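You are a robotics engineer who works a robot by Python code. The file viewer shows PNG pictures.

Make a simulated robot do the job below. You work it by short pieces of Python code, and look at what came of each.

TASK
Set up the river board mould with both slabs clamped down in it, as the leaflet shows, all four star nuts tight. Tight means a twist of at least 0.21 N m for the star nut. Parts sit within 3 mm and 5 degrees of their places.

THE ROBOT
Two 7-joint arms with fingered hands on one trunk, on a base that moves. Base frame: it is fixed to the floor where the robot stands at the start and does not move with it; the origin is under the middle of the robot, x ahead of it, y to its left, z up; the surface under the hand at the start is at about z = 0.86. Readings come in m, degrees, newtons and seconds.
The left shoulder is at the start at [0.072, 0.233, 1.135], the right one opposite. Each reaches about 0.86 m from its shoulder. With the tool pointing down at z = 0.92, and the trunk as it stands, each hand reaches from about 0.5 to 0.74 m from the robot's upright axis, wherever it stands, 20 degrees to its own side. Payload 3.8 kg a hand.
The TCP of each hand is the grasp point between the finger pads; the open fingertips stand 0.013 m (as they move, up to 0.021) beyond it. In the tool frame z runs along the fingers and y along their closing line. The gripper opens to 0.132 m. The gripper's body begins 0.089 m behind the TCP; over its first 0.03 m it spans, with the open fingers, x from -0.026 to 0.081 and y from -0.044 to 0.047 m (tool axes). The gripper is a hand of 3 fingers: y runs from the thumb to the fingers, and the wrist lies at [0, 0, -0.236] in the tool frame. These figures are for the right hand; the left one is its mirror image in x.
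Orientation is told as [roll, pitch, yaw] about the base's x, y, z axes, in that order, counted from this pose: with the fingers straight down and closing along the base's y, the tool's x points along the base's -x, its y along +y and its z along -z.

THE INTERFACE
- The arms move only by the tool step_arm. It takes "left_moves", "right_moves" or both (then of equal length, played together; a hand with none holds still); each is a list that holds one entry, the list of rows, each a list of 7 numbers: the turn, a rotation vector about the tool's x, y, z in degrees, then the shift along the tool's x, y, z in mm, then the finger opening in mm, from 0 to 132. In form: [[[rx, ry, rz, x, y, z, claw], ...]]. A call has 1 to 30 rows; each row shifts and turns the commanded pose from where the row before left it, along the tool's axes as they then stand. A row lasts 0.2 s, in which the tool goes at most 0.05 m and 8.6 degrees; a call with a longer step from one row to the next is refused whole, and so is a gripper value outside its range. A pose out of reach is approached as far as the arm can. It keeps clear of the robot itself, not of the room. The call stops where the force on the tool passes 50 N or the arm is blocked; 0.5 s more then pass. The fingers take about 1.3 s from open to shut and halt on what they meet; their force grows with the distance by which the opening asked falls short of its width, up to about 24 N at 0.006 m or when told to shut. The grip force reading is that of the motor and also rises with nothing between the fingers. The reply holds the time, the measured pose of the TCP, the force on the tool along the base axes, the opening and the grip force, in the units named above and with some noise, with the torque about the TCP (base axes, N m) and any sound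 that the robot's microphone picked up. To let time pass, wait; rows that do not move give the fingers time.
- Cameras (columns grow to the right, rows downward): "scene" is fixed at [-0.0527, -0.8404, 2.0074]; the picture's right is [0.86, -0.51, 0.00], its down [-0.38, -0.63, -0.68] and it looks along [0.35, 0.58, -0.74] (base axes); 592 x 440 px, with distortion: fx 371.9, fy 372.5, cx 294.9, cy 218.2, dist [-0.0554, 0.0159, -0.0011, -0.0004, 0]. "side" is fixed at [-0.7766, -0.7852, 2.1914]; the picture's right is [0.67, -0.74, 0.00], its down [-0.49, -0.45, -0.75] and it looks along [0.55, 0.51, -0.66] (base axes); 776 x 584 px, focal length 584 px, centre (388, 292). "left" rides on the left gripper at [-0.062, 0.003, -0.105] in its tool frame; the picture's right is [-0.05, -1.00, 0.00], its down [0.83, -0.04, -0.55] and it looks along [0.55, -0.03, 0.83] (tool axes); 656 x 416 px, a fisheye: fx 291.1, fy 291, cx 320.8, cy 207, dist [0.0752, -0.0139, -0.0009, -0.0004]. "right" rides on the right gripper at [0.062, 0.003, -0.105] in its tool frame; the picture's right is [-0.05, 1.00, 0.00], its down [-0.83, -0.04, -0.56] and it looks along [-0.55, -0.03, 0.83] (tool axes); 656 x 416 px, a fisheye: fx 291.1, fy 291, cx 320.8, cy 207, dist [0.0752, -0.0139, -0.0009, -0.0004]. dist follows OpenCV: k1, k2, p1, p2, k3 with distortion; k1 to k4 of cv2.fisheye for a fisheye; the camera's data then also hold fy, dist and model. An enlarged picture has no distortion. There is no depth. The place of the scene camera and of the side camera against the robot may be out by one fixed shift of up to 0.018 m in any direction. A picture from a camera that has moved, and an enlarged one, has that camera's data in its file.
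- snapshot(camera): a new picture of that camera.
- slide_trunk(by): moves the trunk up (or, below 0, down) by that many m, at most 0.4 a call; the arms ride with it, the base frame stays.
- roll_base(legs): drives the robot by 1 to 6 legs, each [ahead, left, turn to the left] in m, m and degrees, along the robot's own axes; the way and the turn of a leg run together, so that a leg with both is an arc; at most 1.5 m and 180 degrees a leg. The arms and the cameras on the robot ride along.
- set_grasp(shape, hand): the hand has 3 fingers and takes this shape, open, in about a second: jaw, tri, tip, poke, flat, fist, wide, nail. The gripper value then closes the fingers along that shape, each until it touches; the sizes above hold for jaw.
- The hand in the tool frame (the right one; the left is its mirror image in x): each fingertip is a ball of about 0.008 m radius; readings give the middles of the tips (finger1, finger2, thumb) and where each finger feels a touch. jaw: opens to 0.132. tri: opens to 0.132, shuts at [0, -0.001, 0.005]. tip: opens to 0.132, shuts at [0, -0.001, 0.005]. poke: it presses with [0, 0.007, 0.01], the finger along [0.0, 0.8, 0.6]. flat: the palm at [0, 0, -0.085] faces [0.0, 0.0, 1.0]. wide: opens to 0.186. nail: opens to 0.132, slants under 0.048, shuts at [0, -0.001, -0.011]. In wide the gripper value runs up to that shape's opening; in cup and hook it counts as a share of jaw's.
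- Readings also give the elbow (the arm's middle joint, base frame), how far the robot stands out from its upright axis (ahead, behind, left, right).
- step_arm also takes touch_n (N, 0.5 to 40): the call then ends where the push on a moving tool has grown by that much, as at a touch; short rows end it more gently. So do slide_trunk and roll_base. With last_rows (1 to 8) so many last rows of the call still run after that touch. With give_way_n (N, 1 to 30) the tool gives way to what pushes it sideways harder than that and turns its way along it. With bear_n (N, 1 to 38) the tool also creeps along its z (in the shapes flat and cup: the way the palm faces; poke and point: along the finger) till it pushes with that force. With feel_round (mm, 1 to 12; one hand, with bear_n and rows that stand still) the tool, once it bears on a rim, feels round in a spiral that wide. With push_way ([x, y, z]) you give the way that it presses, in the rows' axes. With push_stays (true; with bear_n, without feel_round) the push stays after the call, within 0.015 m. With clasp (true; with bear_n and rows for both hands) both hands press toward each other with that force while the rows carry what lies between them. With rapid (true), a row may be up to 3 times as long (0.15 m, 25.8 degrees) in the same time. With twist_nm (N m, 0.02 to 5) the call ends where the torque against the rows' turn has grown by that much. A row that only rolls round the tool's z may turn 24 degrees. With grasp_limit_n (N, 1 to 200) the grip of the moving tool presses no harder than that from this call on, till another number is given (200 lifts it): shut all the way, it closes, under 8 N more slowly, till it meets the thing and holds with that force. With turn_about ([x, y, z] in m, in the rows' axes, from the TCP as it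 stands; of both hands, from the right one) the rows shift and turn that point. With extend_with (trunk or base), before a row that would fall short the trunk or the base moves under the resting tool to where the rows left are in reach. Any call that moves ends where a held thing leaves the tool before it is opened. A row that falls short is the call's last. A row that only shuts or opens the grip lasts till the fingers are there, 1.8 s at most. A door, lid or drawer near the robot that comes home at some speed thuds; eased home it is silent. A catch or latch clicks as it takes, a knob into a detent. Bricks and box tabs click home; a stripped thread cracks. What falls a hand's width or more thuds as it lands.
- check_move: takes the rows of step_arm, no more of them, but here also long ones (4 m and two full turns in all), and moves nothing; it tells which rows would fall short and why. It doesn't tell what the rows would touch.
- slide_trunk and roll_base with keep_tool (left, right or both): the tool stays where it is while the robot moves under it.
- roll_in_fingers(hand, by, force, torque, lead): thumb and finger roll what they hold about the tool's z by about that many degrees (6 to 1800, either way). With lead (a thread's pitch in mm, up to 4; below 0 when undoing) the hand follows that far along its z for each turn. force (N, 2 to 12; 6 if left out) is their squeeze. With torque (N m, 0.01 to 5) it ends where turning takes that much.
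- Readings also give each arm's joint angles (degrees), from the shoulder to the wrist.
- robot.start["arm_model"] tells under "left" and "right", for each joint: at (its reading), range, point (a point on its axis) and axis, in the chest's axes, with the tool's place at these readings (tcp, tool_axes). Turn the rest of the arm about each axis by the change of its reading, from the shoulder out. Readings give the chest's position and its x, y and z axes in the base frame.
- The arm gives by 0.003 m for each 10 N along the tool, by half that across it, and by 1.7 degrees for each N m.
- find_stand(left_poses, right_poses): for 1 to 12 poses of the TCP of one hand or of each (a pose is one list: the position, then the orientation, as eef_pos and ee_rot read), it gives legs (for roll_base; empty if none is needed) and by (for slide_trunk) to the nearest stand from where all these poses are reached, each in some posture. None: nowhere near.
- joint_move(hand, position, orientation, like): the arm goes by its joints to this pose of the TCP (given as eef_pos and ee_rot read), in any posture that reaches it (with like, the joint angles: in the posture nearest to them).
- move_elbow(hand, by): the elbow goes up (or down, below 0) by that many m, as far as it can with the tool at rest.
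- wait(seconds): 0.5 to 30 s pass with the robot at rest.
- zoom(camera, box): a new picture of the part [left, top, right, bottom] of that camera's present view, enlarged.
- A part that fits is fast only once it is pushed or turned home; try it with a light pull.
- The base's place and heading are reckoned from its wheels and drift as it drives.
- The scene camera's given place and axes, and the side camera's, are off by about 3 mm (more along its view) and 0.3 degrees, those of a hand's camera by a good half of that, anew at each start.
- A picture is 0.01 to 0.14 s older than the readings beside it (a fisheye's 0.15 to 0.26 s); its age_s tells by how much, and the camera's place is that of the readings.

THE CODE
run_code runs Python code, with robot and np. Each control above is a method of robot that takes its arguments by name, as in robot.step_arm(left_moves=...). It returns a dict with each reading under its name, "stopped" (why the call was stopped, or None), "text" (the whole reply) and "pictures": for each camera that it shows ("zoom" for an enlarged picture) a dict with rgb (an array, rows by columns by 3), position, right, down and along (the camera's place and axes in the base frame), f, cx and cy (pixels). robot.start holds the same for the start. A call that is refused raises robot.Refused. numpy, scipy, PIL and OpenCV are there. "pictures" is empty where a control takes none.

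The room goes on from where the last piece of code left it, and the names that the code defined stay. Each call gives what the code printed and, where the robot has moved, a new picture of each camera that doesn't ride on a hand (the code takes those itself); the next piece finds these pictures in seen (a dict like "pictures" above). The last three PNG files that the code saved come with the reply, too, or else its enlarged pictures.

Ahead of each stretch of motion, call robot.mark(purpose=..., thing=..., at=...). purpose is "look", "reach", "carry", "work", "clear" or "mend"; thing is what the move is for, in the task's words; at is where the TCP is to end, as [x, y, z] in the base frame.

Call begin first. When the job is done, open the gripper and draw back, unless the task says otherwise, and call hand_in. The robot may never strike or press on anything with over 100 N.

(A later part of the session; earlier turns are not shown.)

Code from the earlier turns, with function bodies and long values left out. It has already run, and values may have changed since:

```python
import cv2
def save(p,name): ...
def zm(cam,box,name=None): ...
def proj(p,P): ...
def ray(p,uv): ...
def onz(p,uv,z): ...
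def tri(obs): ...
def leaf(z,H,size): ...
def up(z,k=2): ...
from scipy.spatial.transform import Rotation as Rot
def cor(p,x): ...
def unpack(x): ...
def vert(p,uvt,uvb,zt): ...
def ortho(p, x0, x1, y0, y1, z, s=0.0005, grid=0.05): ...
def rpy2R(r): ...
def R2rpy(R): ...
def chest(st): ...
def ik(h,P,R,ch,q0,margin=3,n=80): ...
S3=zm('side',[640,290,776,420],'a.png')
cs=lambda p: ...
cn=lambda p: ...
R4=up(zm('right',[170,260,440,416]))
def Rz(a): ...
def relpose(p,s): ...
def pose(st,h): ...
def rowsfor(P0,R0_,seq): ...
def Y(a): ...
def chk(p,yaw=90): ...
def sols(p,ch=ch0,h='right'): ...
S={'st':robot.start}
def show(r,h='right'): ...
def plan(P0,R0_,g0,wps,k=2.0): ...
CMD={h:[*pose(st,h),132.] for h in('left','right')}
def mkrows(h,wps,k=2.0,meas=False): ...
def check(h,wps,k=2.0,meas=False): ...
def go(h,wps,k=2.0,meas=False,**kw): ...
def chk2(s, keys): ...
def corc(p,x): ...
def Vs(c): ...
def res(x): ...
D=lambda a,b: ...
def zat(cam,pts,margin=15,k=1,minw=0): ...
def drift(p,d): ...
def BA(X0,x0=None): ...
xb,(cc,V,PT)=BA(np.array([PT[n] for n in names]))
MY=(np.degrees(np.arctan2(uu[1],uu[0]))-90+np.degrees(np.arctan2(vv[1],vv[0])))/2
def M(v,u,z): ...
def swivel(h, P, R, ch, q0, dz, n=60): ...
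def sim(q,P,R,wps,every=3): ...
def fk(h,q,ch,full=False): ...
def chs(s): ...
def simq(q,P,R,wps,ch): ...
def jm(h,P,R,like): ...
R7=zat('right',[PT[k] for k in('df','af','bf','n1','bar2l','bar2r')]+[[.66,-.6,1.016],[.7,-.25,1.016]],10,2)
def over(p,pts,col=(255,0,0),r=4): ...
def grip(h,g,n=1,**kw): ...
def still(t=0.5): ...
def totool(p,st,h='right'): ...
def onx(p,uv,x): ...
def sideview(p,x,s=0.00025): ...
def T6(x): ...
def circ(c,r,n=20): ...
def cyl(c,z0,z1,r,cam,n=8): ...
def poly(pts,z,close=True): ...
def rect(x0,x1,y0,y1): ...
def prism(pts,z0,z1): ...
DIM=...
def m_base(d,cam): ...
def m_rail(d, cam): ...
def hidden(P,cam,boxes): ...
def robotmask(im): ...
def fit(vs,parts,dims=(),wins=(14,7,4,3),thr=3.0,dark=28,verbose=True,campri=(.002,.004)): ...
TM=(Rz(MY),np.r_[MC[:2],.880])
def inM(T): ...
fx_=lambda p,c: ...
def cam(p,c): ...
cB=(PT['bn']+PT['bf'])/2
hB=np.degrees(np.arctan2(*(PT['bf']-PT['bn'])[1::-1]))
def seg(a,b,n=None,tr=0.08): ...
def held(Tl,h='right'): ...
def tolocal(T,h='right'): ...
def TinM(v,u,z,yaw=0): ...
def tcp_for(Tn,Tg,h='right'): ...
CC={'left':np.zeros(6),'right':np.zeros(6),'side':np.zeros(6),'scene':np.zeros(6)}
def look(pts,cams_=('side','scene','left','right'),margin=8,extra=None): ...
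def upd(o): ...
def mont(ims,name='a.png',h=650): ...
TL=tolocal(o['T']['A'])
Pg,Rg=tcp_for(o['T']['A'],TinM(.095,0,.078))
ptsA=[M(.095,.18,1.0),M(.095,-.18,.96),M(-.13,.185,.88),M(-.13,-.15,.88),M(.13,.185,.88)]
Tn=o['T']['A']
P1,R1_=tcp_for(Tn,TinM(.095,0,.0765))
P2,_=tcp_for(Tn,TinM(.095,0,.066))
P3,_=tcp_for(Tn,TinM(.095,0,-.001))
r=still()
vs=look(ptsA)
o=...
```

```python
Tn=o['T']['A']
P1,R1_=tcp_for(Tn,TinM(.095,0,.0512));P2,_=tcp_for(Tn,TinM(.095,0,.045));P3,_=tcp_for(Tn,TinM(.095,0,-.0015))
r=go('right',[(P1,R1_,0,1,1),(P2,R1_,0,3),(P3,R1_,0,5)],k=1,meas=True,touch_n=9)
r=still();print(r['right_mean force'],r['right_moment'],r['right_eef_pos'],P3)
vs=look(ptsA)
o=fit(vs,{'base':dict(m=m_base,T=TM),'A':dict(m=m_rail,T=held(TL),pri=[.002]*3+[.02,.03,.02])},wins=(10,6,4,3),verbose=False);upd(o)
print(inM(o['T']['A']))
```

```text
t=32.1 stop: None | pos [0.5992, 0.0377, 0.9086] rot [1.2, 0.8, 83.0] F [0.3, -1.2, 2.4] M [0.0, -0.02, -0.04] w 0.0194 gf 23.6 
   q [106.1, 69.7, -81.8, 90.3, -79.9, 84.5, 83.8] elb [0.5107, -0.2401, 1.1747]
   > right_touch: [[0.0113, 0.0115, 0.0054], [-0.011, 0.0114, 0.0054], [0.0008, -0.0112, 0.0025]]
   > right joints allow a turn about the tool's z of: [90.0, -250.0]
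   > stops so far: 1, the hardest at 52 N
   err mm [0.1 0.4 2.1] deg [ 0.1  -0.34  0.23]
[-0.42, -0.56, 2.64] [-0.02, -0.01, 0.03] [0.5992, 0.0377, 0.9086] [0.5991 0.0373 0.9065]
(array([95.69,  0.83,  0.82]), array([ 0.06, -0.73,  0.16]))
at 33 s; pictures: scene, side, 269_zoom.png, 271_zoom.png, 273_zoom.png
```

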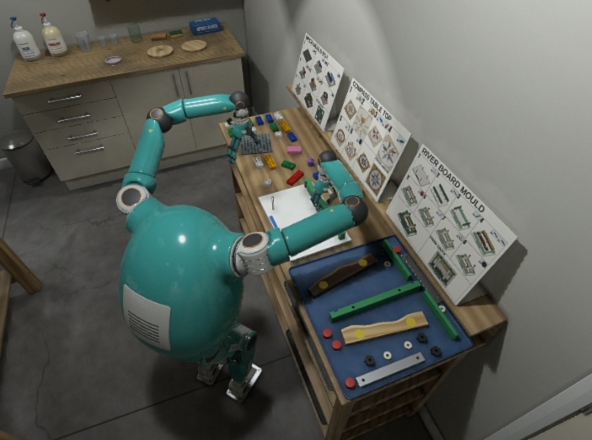

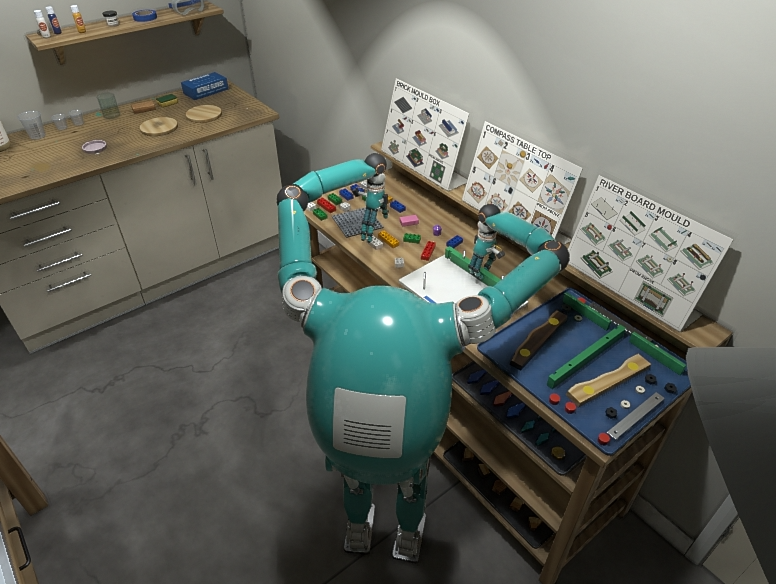

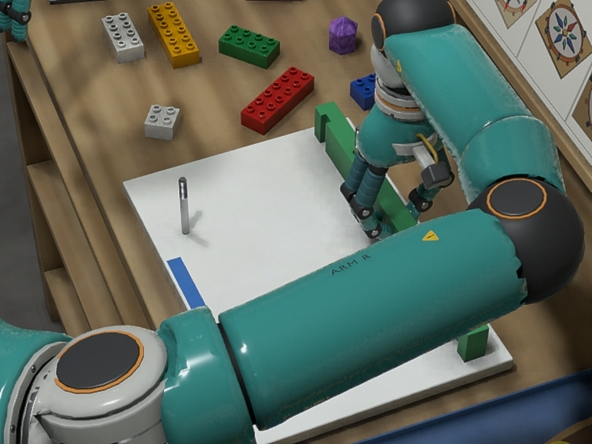

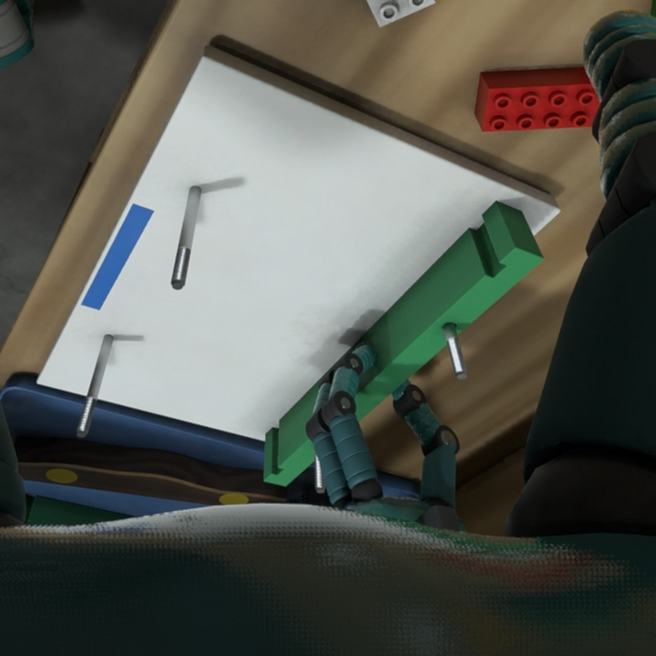

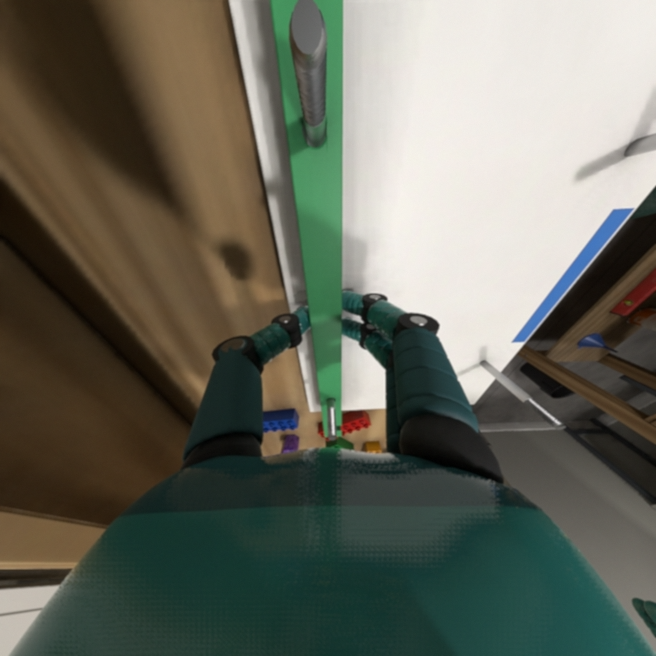

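```python
def tiny(): save(np.zeros((8,8,3),np.uint8),'t.png')
TRF=o['T']['A']
for c in('side','scene'): CC[c]=np.zeros(6)
vs=look([[.33,-.39,.9],[.7,-.45,.9],[.5,-.42,.86]],('side','scene'))
o=fit(vs,{'B':dict(m=m_rail,T=(Rz(hB-90),np.r_[cB[:2]+[0,-.003],.864]),pri=[.003,.003,.0002,.001,.001,.02],dark=10)},wins=(14,8,4,3),campri=(.0002,.0002))
TB=o['T']['B'];hB=Rot.from_matrix(TB[0]).as_euler('xyz',degrees=True)[2]+90;print(TB[1],hB)
OFF=np.array([.0005,-.0025,-.001])   # true minus reported, right hand
gB=np.r_[TB[1][:2],.892]-OFF
P,R=pose(S['st'],'right')
wp=[(P+[0,0,.002],R,36,1.5),(P+[0,0,.075],R,40,25),([.56,-.12,1.0],Y(115),40),(gB+[0,0,.06],Y(hB+180),38),(gB+[0,0,.022],Y(hB+180),38,20)]
wp2=[(gB,Y(hB+180),38),(gB+[-.01,0,.05],Y(hB+180),0),([.46,-.36,.975],Y(hB+175),0),([.48,-.2,1.005],Y(130),0),(M(-.095,0,.997),Y(MY+90),0),(M(-.095,0,.907),Y(MY+90),0)]
print(check('right',wp+wp2,meas=True));tiny()
```

```text
v0 B n=155 in=154 med=0.25; v1 B n=163 in=159 med=0.24;
 cam scene [ 0.  0. -0.] [0. 0. 0.]
 cam side [-0. -0.  0.] [ 0.   -0.01 -0.  ]
 part B sd mm [0.29 0.32 0.19] deg [0.03 0.05 0.02]
[ 0.5154 -0.4206  0.864 ] -9.513322472897315
(38, 'every row is in reach')
at 33 s; pictures: scene, side, t.png
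```

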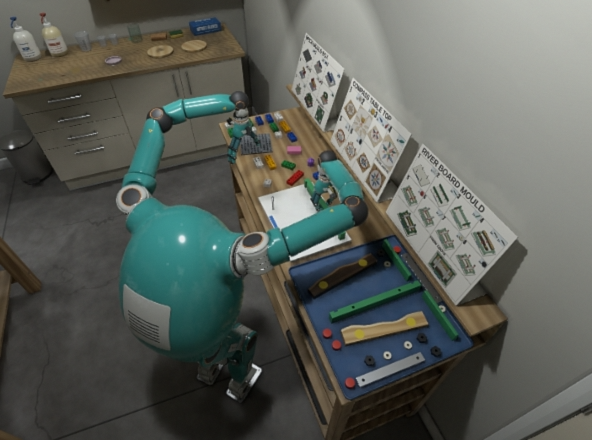

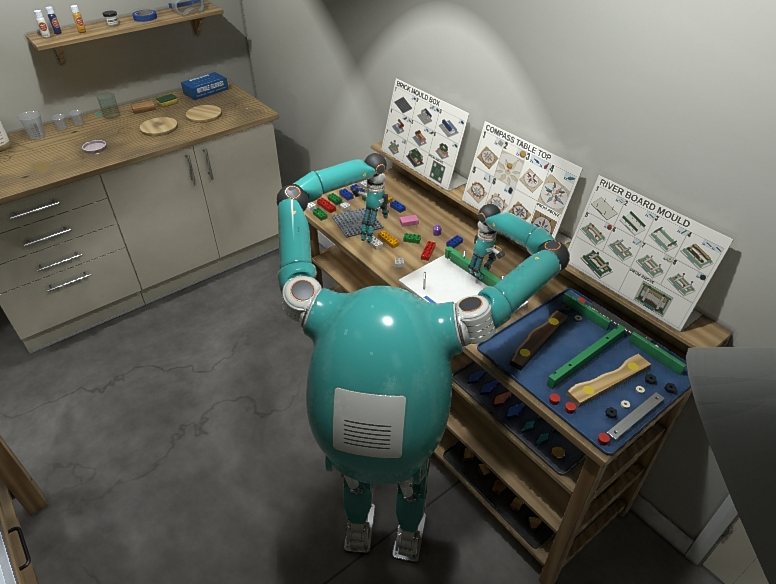

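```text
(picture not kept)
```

```python
def show(r,h='right'):
    S['st']=r
    print('t=%.1f'%r['clock'],'| pos',r[h+'_eef_pos'],'rot',r[h+'_ee_rot'],'F',r[h+'_force'],'M',r[h+'_moment'],'w',r[h+'_grip_width'],'gf',r[h+'_finger_force'],'q',[int(a) for a in r[h+'_joint angles']],'elbz',r[h+'_elbow'][2])
    known=('clock','left_','right_','trunk travel','robot x','stands out','chest ','stops so far','right joints allow','left joints allow')
    for l in r['text'].split('\n'):
        if not l.startswith(known) or ('_touch' in l and l.startswith(h)): print('   >',l)
def grip(h,g,n=1,**kw):
    r=robot.step_arm(**{h+'_moves':[[[0,0,0,0,0,0,g]]*n]},**kw);show(r,h);CMD[h][2]=g;return r
robot.mark(purpose='clear',thing='first long rail',at=list(P+[0,0,.075]))
r=grip('right',38)
robot.mark(purpose='reach',thing='second long rail',at=list(gB))
r=go('right',wp[1:],meas=True)
r=go('right',[(gB,Y(hB+180),38,5)],k=1,meas=True,touch_n=6)
pr=robot.snapshot(camera='right')['pictures']['right'];save(pr,'a.png')
```

```text
t=34.2 | pos [0.5991, 0.0376, 0.9088] rot [1.3, 0.9, 83.0] F [-0.3, -0.4, 1.4] M [0.01, 0.02, 0.05] w 0.0382 gf 0.1 q [106, 69, -81, 90, -79, 84, 83] elbz 1.1747
t=38.4 | pos [0.512, -0.4194, 0.9119] rot [-0.1, -0.4, 169.9] F [0.3, -0.9, 0.7] M [0.0, 0.02, 0.01] w 0.0392 gf 0.1 q [102, 141, -101, 113, -76, 74, -56] elbz 1.2248
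   err mm [-2.9 -1.3 -3.1] deg [ 0.17  0.38 -0.59]
t=39.8 | pos [0.5153, -0.4179, 0.8947] rot [0.2, 0.2, 171.0] F [-0.6, 0.1, 0.1] M [0.01, 0.0, 0.0] w 0.0392 gf 0.0 q [103, 140, -104, 113, -78, 71, -56] elbz 1.2214
   err mm [0.4 0.2 1.7] deg [-0.23 -0.17  0.51]
at 40 s; pictures: scene, side, a.png
```

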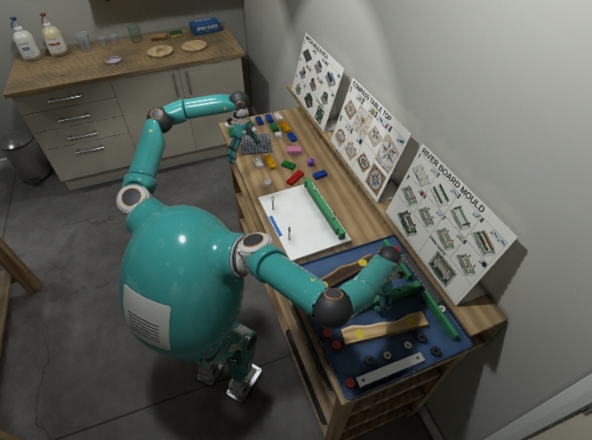

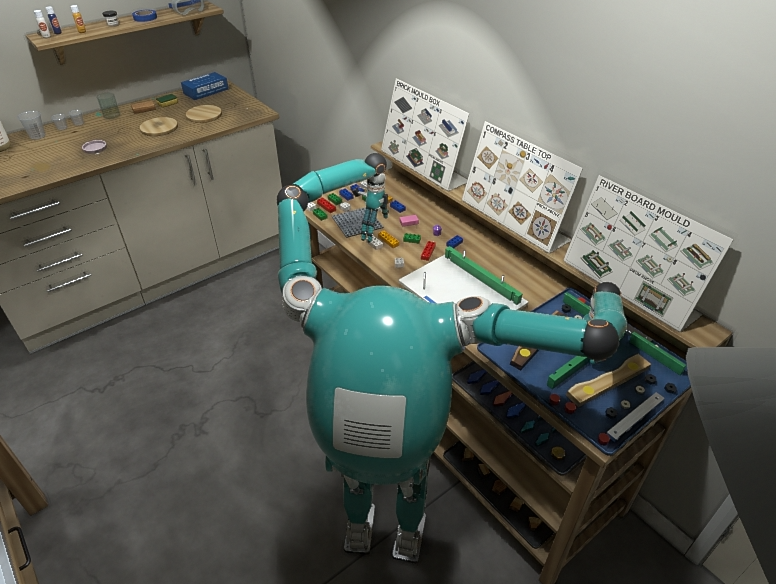

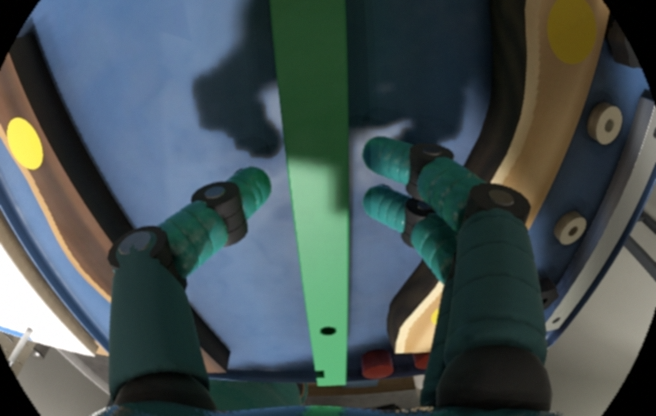

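```python
r=grip('right',0)
P,R=pose(S['st'],'right')
TL=tolocal((TB[0],TB[1]-OFF))
robot.mark(purpose='carry',thing='second long rail onto the near studs',at=list(M(-.095,0,.909)))
Pg,Rg=tcp_for(held(TL),TinM(-.095,0,.085,180));Pg=Pg-OFF
wp=[(P+[-.008,0,.045],R,0,14),([.465,-.37,.97],Y(hB+175),0,25,6),([.475,-.22,1.005],Y(130),0,32,6),(Pg+[.01,-.05,.01],Y(90),0,32,6),(Pg,Rg,0,18,4)]
r=go('right',wp,meas=True);r=still()
ptsN=[M(-.095,.18,1.0),M(-.095,-.18,1.0),M(-.13,.185,.88),M(-.13,-.15,.88),M(.13,.185,.88),M(.13,-.185,.88)]
vs=look(ptsN)
FIX={'base':dict(m=m_base,T=TM),'RF':dict(m=m_rail,T=TinM(.095,0,0),pri=[.0005,.0005,.0002,.001,.002,.004])}
o=fit(vs,{**FIX,'B':dict(m=m_rail,T=held(TL),pri=[.003]*3+[.02,.04,.02])},wins=(18,10,6,4,3));upd(o)
print(inM(o['T']['B']),inM(o['T']['RF']));mont(o['ov'],h=560)
```

```text
t=41.5 | pos [0.5144, -0.4156, 0.8942] rot [0.2, 0.1, 171.0] F [-0.6, -1.0, 0.6] M [-0.02, 0.01, 0.0] w 0.0191 gf 24.0 q [103, 140, -104, 113, -78, 71, -56] elbz 1.2214
   > right_touch: [[0.0115, 0.0116, 0.0052], [-0.0103, 0.0119, 0.0041], [-0.0003, -0.0103, 0.0023]]
t=43.3 | pos [0.4854, -0.39, 0.956] rot [0.2, 0.3, 167.7] F [0.2, 0.6, -2.0] M [0.02, 0.02, 0.0] w 0.0187 gf 24.0 q [103, 146, -92, 121, -74, 82, -48] elbz 1.2265
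   > right_touch: [[0.012, 0.0105, 0.0051], [-0.011, 0.011, 0.0058], [-0.0003, -0.0109, 0.003]]
   > right hand out of reach, approached as far as the arm can: row 7 (row 7: joint 2 at its end (1 is at the shoulder); short by 0.024 m and 3.0 degrees)
 v0 base n=118 in=112 med=0.28; v0 RF n=224 in=224 med=0.27; v1 base n=247 in=242 med=0.14; v1 RF n=239 in=228 med=0.26; v2 base n=218 in=213 med=0.15; v2 RF n=234 in=231 med=0.38; v3 base n=166 in=130 med=0.40; v3 RF n=41 in=39 med=0.67; v3 B n=64 in=60 med=0.48;
 cam left [ 0.   0.2 -0.1] [-0.02  0.04  0.01]
 cam right [-2.  -0.2  0.8] [-0.27  0.08  0.08]
 cam scene [-0.7  1.6 -0.7] [-0.04 -0.03 -0.04]
 cam side [ 0.4  1.7 -0.8] [-0.02 -0.   -0.04]
 part RF sd mm [0.08 0.08 0.09] deg [0.02 0.08 0.02]
 part B sd mm [1.   0.95 0.72] deg [0.19 1.36 0.09]
(array([  37.43, -438.06,   46.48]), array([ -1.02,   0.54, -94.99])) (array([95.43,  0.82,  0.7 ]), array([ 0.04, -0.3 ,  0.15]))
at 44 s; pictures: scene, side, a.png
```

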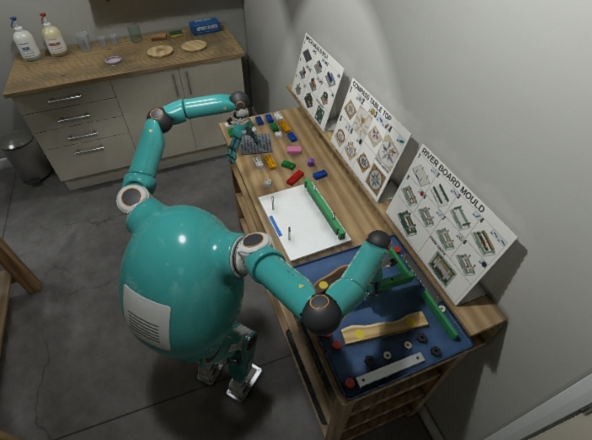

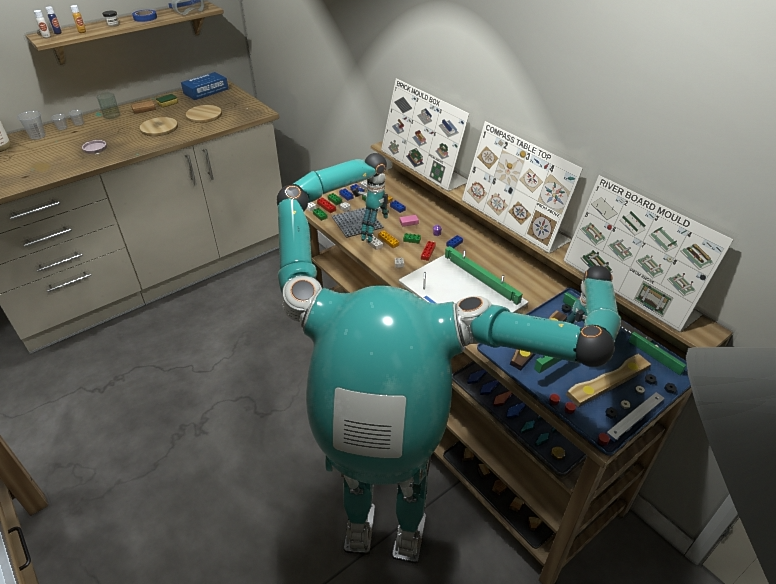

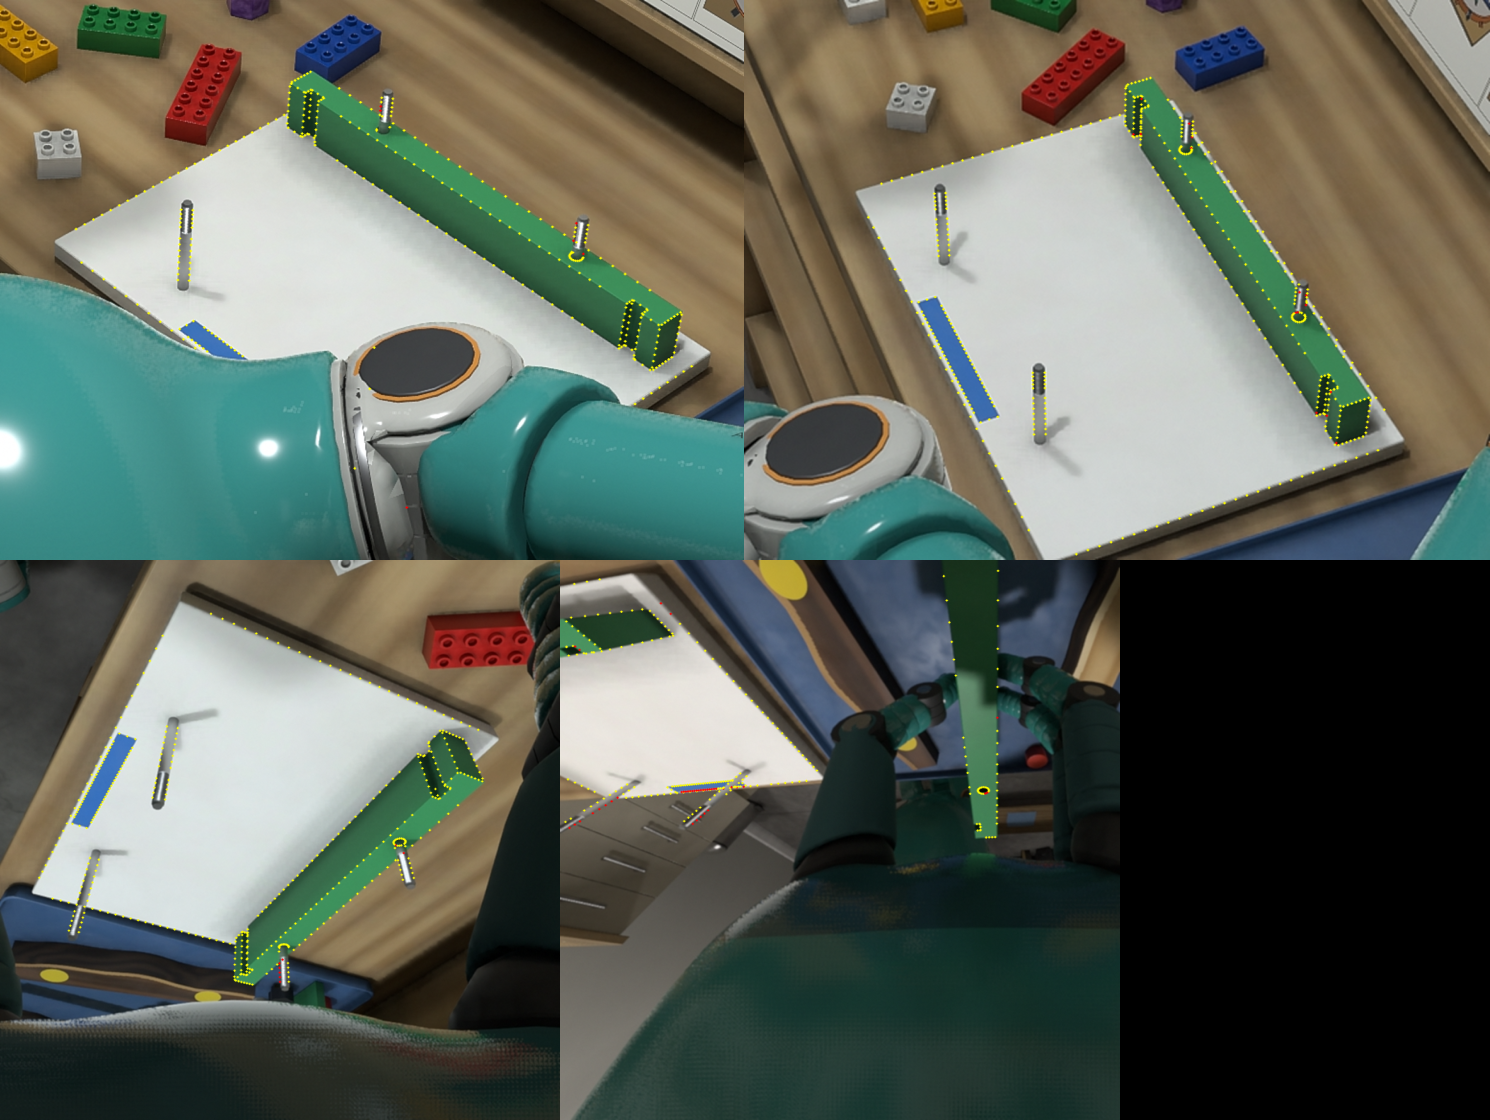

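```python
CC['right']=np.r_[OFF,0,0,0]
_go=go
def go(h,wps,k=2.0,meas=True,chk=True,**kw):
    if chk:
        rows,seq=mkrows(h,wps,k,meas)
        t=robot.check_move(**{h+'_moves':[rows if len(rows)<=30 else rowsfor(*(pose(S['st'],h) if meas else CMD[h][:2]),seq[::-1][::2][::-1])]})['text'].split('\n')[0]
        if 'every row' not in t: raise Exception('CHECK: '+t)
    return _go(h,wps,k,meas,**kw)
wp=[([.485,-.34,.975],Y(160),0,25,6),([.48,-.21,1.005],Y(128),0,32,6),(Pg+[.01,-.05,.01],Y(90),0,32,6),(Pg,Rg,0,18,4)]
r=go('right',wp);r=still()
vs=look(ptsN)
o=fit(vs,{**FIX,'B':dict(m=m_rail,T=held(TL),pri=[.003]*3+[.02,.04,.02])},wins=(18,10,6,4,3));upd(o)
print(inM(o['T']['B']),inM(o['T']['RF']));mont(o['ov'],h=560)
```

```text
t=48.3 | pos [0.4125, 0.064, 0.9961] rot [0.3, 0.1, 82.7] F [0.1, 0.0, -2.0] M [-0.02, -0.01, 0.03] w 0.0187 gf 23.8 q [114, 67, -69, 120, -72, 92, 120] elbz 1.2078
   > right_touch: [[0.0122, 0.0108, 0.0041], [-0.0111, 0.0109, 0.0052], [-0.0001, -0.0109, 0.0024]]
   err mm [-0.9  0.9  0.9] deg [ 0.06  0.11 -0.06]
 v0 base n=90 in=87 med=0.29; v0 RF n=88 in=80 med=0.27; v0 B n=139 in=136 med=0.16; v1 base n=119 in=115 med=0.22; v1 RF n=164 in=154 med=0.30; v1 B n=75 in=75 med=0.16; v2 base n=194 in=190 med=0.18; v2 RF n=230 in=218 med=0.34; v2 B n=147 in=144 med=0.29; v3 base n=102 in=95 med=0.22; v3 RF n=150 in=137 med=0.44; v3 B n=107 in=96 med=0.50;
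 cam left [ 0.4 -0.   0.3] [ 0.01  0.04 -0.03]
 cam right [0.4 0.3 1.7] [-0.09  0.11 -0.12]
 cam scene [-0.1  0.6  0.7] [-0.03  0.02 -0.03]
 cam side [-1.2  0.9 -0.2] [-0.01 -0.02 -0.04]
 part RF sd mm [0.09 0.06 0.09] deg [0.03 0.08 0.03]
 part B sd mm [0.09 0.09 0.1 ] deg [0.03 0.12 0.03]
(array([-91.48,   1.34,  86.47]), array([  -0.74,    2.67, -179.77])) (array([95.4,  0.6,  0.7]), array([ 0.  , -0.22,  0.11]))
at 49 s; pictures: scene, side, a.png
```

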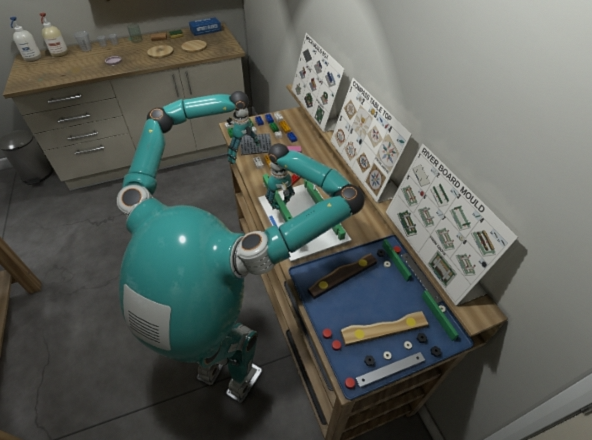

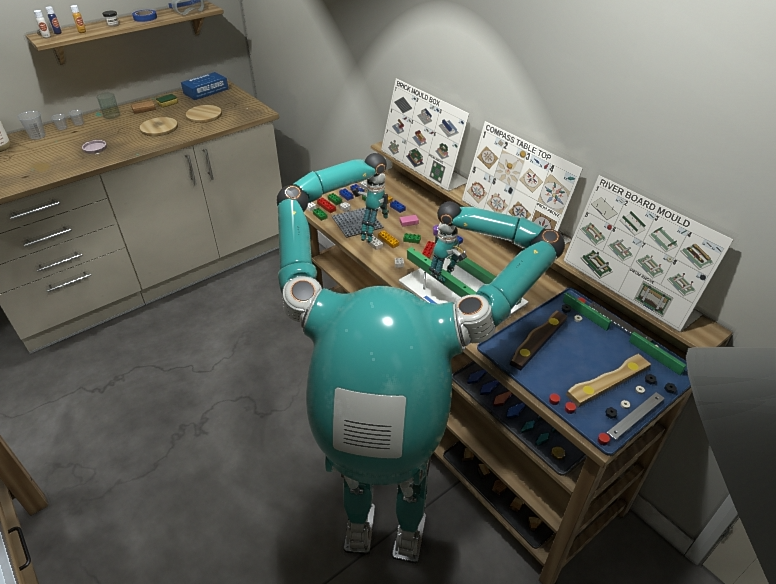

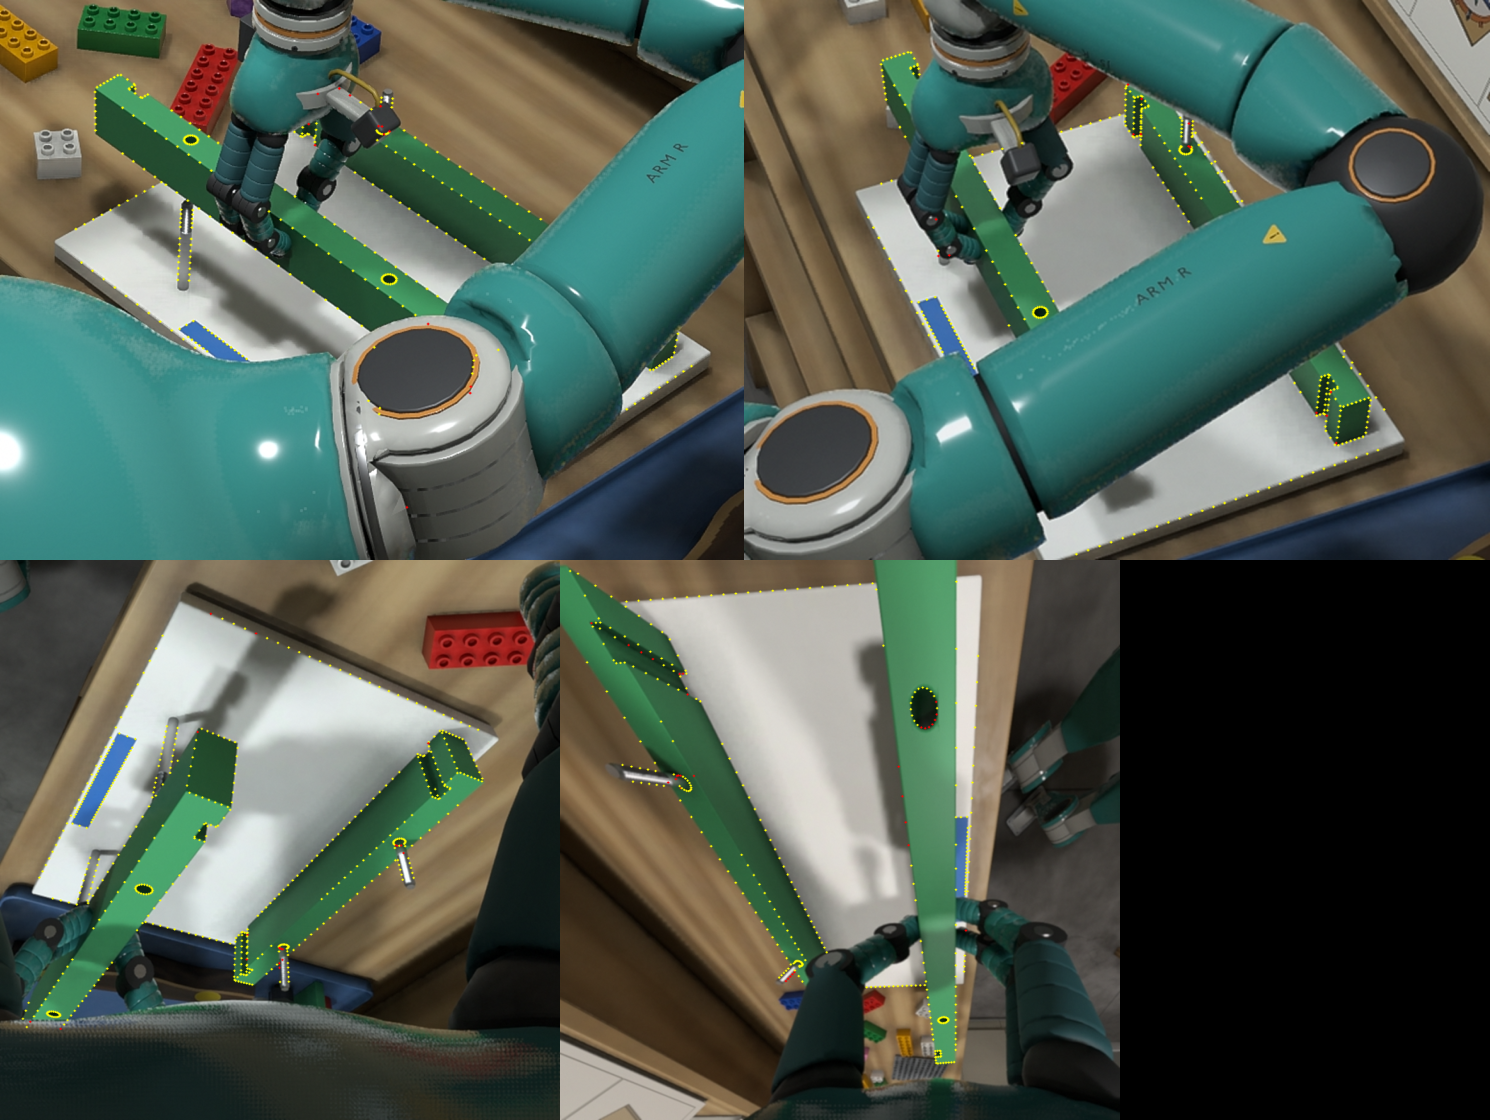

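```python
FIX['RF']['T']=o['T']['RF']
TL=tolocal(o['T']['B'])
Pg,Rg=tcp_for(o['T']['B'],TinM(-.095,0,.078,180))
r=go('right',[(Pg,Rg,0,5,1.5)],k=1);r=still()
def meas(model,TL,pts,wins=(10,6,4,3),pri=[.002]*3+[.02,.03,.02],cams_=('side','scene','left','right'),verbose=False,dark=28,**kw):
    vs=look(pts,cams_)
    o=fit(vs,{**FIX,'X':dict(m=model,T=held(TL),pri=pri,dark=dark)},wins=wins,verbose=verbose,**kw);upd(o)
    print('part in mould',inM(o['T']['X']));tiny();return o
o=meas(m_rail,TL,ptsN)
```

```text
t=49.7 | pos [0.4109, 0.0628, 0.9857] rot [2.9, 0.8, 82.4] F [-0.3, -0.4, -3.0] M [0.0, 0.01, 0.01] w 0.0187 gf 24.2 q [113, 67, -69, 119, -71, 91, 119] elbz 1.2005
   > right_touch: [[0.0123, 0.0108, 0.0044], [-0.0109, 0.0108, 0.0059], [-0.0002, -0.0108, 0.0028]]
   err mm [ 0.5 -0.5 -2. ] deg [-0.1  -0.06 -0.37]
part in mould (array([-95.02,  -0.23,  77.2 ]), array([  0.06,   0.09, 179.91]))
at 50 s; pictures: scene, side, t.png
```

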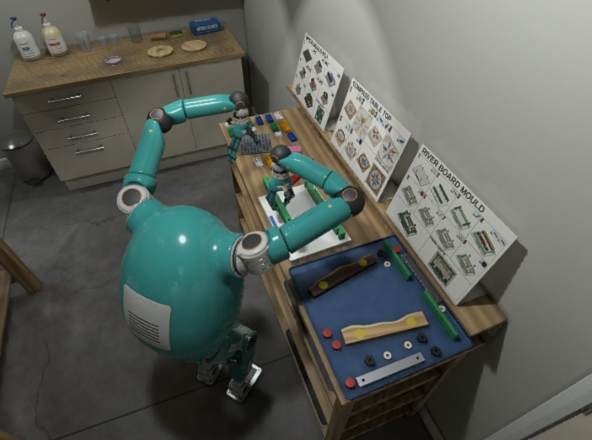

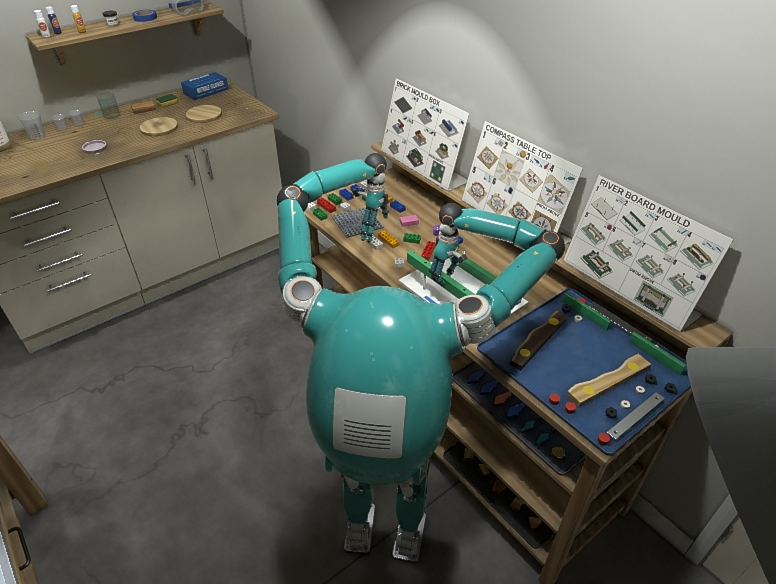

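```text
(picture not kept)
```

```python
Tn=o['T']['X']
P2,R1_=tcp_for(Tn,TinM(-.095,0,.068,180));P3,_=tcp_for(Tn,TinM(-.095,.0002,-.001,180))
r=go('right',[(P2,R1_,0,3,1),(P3,R1_,0,5)],k=1,touch_n=9)
r=still();print(r['right_mean force'],r['right_moment'],P3)
o=meas(m_rail,TL,ptsN)
```

```text
t=54.1 | pos [0.4108, 0.0635, 0.91] rot [2.9, 0.8, 82.6] F [-0.3, -1.0, 1.9] M [0.01, -0.04, 0.03] w 0.0188 gf 23.8 q [105, 65, -74, 121, -81, 85, 120] elbz 1.1655
   > right_touch: [[0.0119, 0.0116, 0.0044], [-0.0121, 0.0103, 0.0054], [0.0, -0.0114, 0.0027]]
   err mm [-0.2  0.3  2.5] deg [-0.08 -0.08  0.01]
[-0.16, -0.49, 1.97] [-0.03, -0.01, 0.01] [0.411  0.0632 0.9075]
part in mould (array([-94.34,   0.79,   1.07]), array([  0.03,   0.33, 179.94]))
at 55 s; pictures: scene, side, t.png
```

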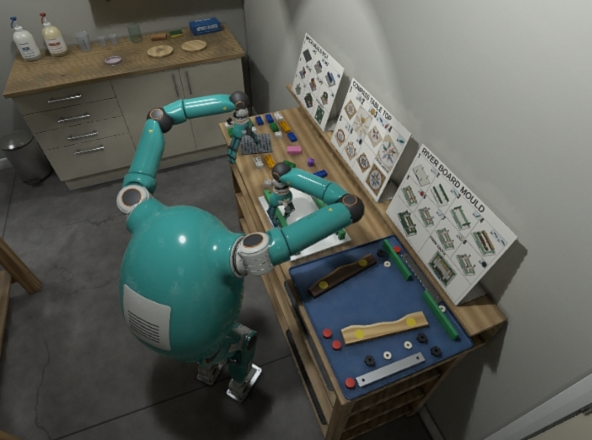

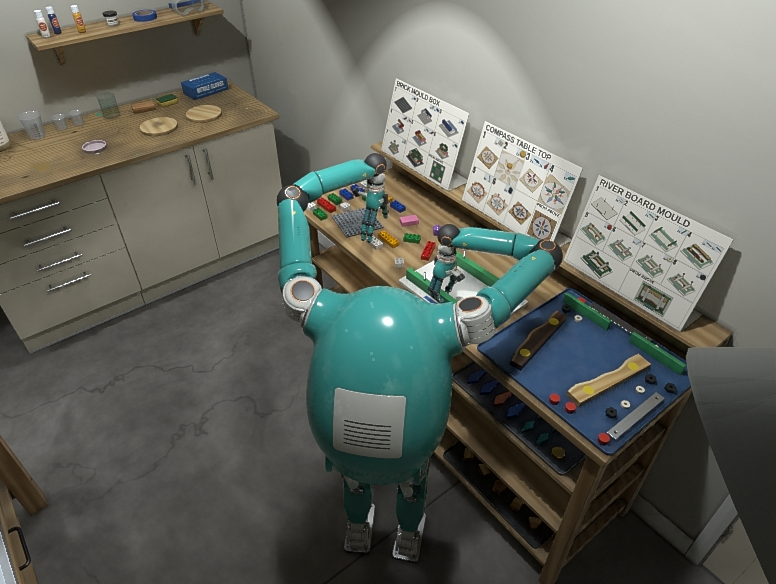

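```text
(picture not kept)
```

```python
FIX['RN']=dict(m=m_rail,T=o['T']['X'],pri=[.0005,.0005,.0002,.001,.002,.004])
DIM.update(el=.0885,et=.006,eh=.040,st=.02)
def m_end(d,cam):
    return prism(rect(-d['et'],d['et'],-d['el'],d['el']),0,d['eh']),[((0,0,d['eh']/2),(d['et'],d['el'],d['eh']/2))]
def m_shelf(d,cam):
    f=[seg((0,y,z),(0,y+.15,z),10) for y in np.arange(0,.75,.15) for z in(0,-d['st'])]+[seg((0,0,0),(.12,0,0))]
    return f,[((.07,.7,-d['st']/2),(.07,.7,d['st']/2))]
SH=(Rz(-10.1),np.array([.6148,-.6974,1.015]))
vs=[('scene',V['C1']),('scene',V['C3']),('side',cam(S3,'side')),('r4',drift(corc(R4,cc['right']),xb[27:30])),('r6',V['R6']),('r7',corc(R7,cc['right']))]
o=fit(vs,{'sh':dict(m=m_shelf,T=SH,pri=[.004,.004,.004,.001,.001,.01],dark=5),'E1':dict(m=m_end,T=(Rz(-10),np.array([.690,-.322,.864])),pri=[.004,.004,.0003,.001,.001,.03],dark=10),'E2':dict(m=m_end,T=(Rz(-9),np.array([.6635,-.571,.864])),pri=[.004,.004,.0003,.001,.001,.03],dark=10)},dims=('el','et','eh','st'),wins=(14,8,4,3),thr=2,campri=(.0003,.0005))
for k in o['T']: print(k,o['T'][k][1],Rot.from_matrix(o['T'][k][0]).as_euler('xyz',degrees=True))
DIM.update(o['d']);SH=o['T']['sh'];TE1=o['T']['E1'];TE2=o['T']['E2']
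mont([o['ov'][i] for i in(1,2,3,4)],h=600)
P,R=pose(S['st'],'right')
hs=[cam(zat(c,[P,P+[0,0,.29]],14,k),c) for c,k in(('side',1.3),('scene',1.7))]
def ovh(p,P,R):
    im=p['rgb'].copy()
    for z,rx,ry in[(-.089,.028,.046),(-.12,.028,.046),(-.138,.028,.046),(-.16,.033,.033),(-.185,.033,.033),(-.236,.045,.045)]:
        t=np.linspace(0,2*np.pi,40);c=np.c_[rx*np.cos(t),ry*np.sin(t),z+0*t]@R.T+P
        cv2.polylines(im,[proj(p,c).astype(np.int32)],True,(255,0,0),1)
    return im
mont([ovh(p,P+OFF,R) for p in hs],'b.png',700)
```

```text
v0 sh n=35 in=22 med=0.25; v0 E1 n=101 in=83 med=0.38; v0 E2 n=37 in=37 med=0.31; v1 sh n=54 in=50 med=0.20; v1 E1 n=18 in=17 med=0.33; v1 E2 n=99 in=91 med=0.35; v2 sh n=60 in=59 med=0.23; v2 E1 n=12 in=8 med=0.34; v2 E2 n=105 in=95 med=0.11; v3 sh n=53 in=53 med=0.14; v3 E1 n=102 in=94 med=0.35; v3 E2 n=95 in=92 med=0.36; v4 sh n=23 in=23 med=0.37; v4 E1 n=60 in=57 med=0.29; v4 E2 n=78 in=74 med=0.19; v5 sh n=18 in=16 med=0.57; v5 E1 n=81 in=78 med=0.21; v5 E2 n=45 in=37 med=0.39;
 cam r4 [0.1 0.5 0.6] [ 0.02 -0.03  0.04]
 cam r6 [-0.   0.2 -0.1] [ 0.   -0.    0.02]
 cam r7 [-0.3 -0.7 -0.9] [ 0.01  0.04 -0.06]
 cam scene [0.1 0.1 0.1] [ 0.   -0.    0.02]
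 cam side [ 0.  0. -0.] [ 0. -0. -0.]
 part sh sd mm [0.32 0.24 0.25] deg [0.04 0.06 0.05]
 part E1 sd mm [0.33 0.22 0.21] deg [0.05 0.05 0.06]
 part E2 sd mm [0.31 0.24 0.2 ] deg [0.05 0.05 0.06]
{'el': 89.06, 'et': 6.23, 'eh': 38.16, 'st': 14.36}
sh [ 0.6206 -0.6981  1.011 ] [-0.0006 -0.0037 -9.6999]
E1 [ 0.6941 -0.3209  0.8643] [-0.0185 -0.0407 -9.6237]
E2 [ 0.6671 -0.5709  0.8641] [ 0.0022 -0.012  -9.6868]
at 55 s; pictures: a.png, b.png
```

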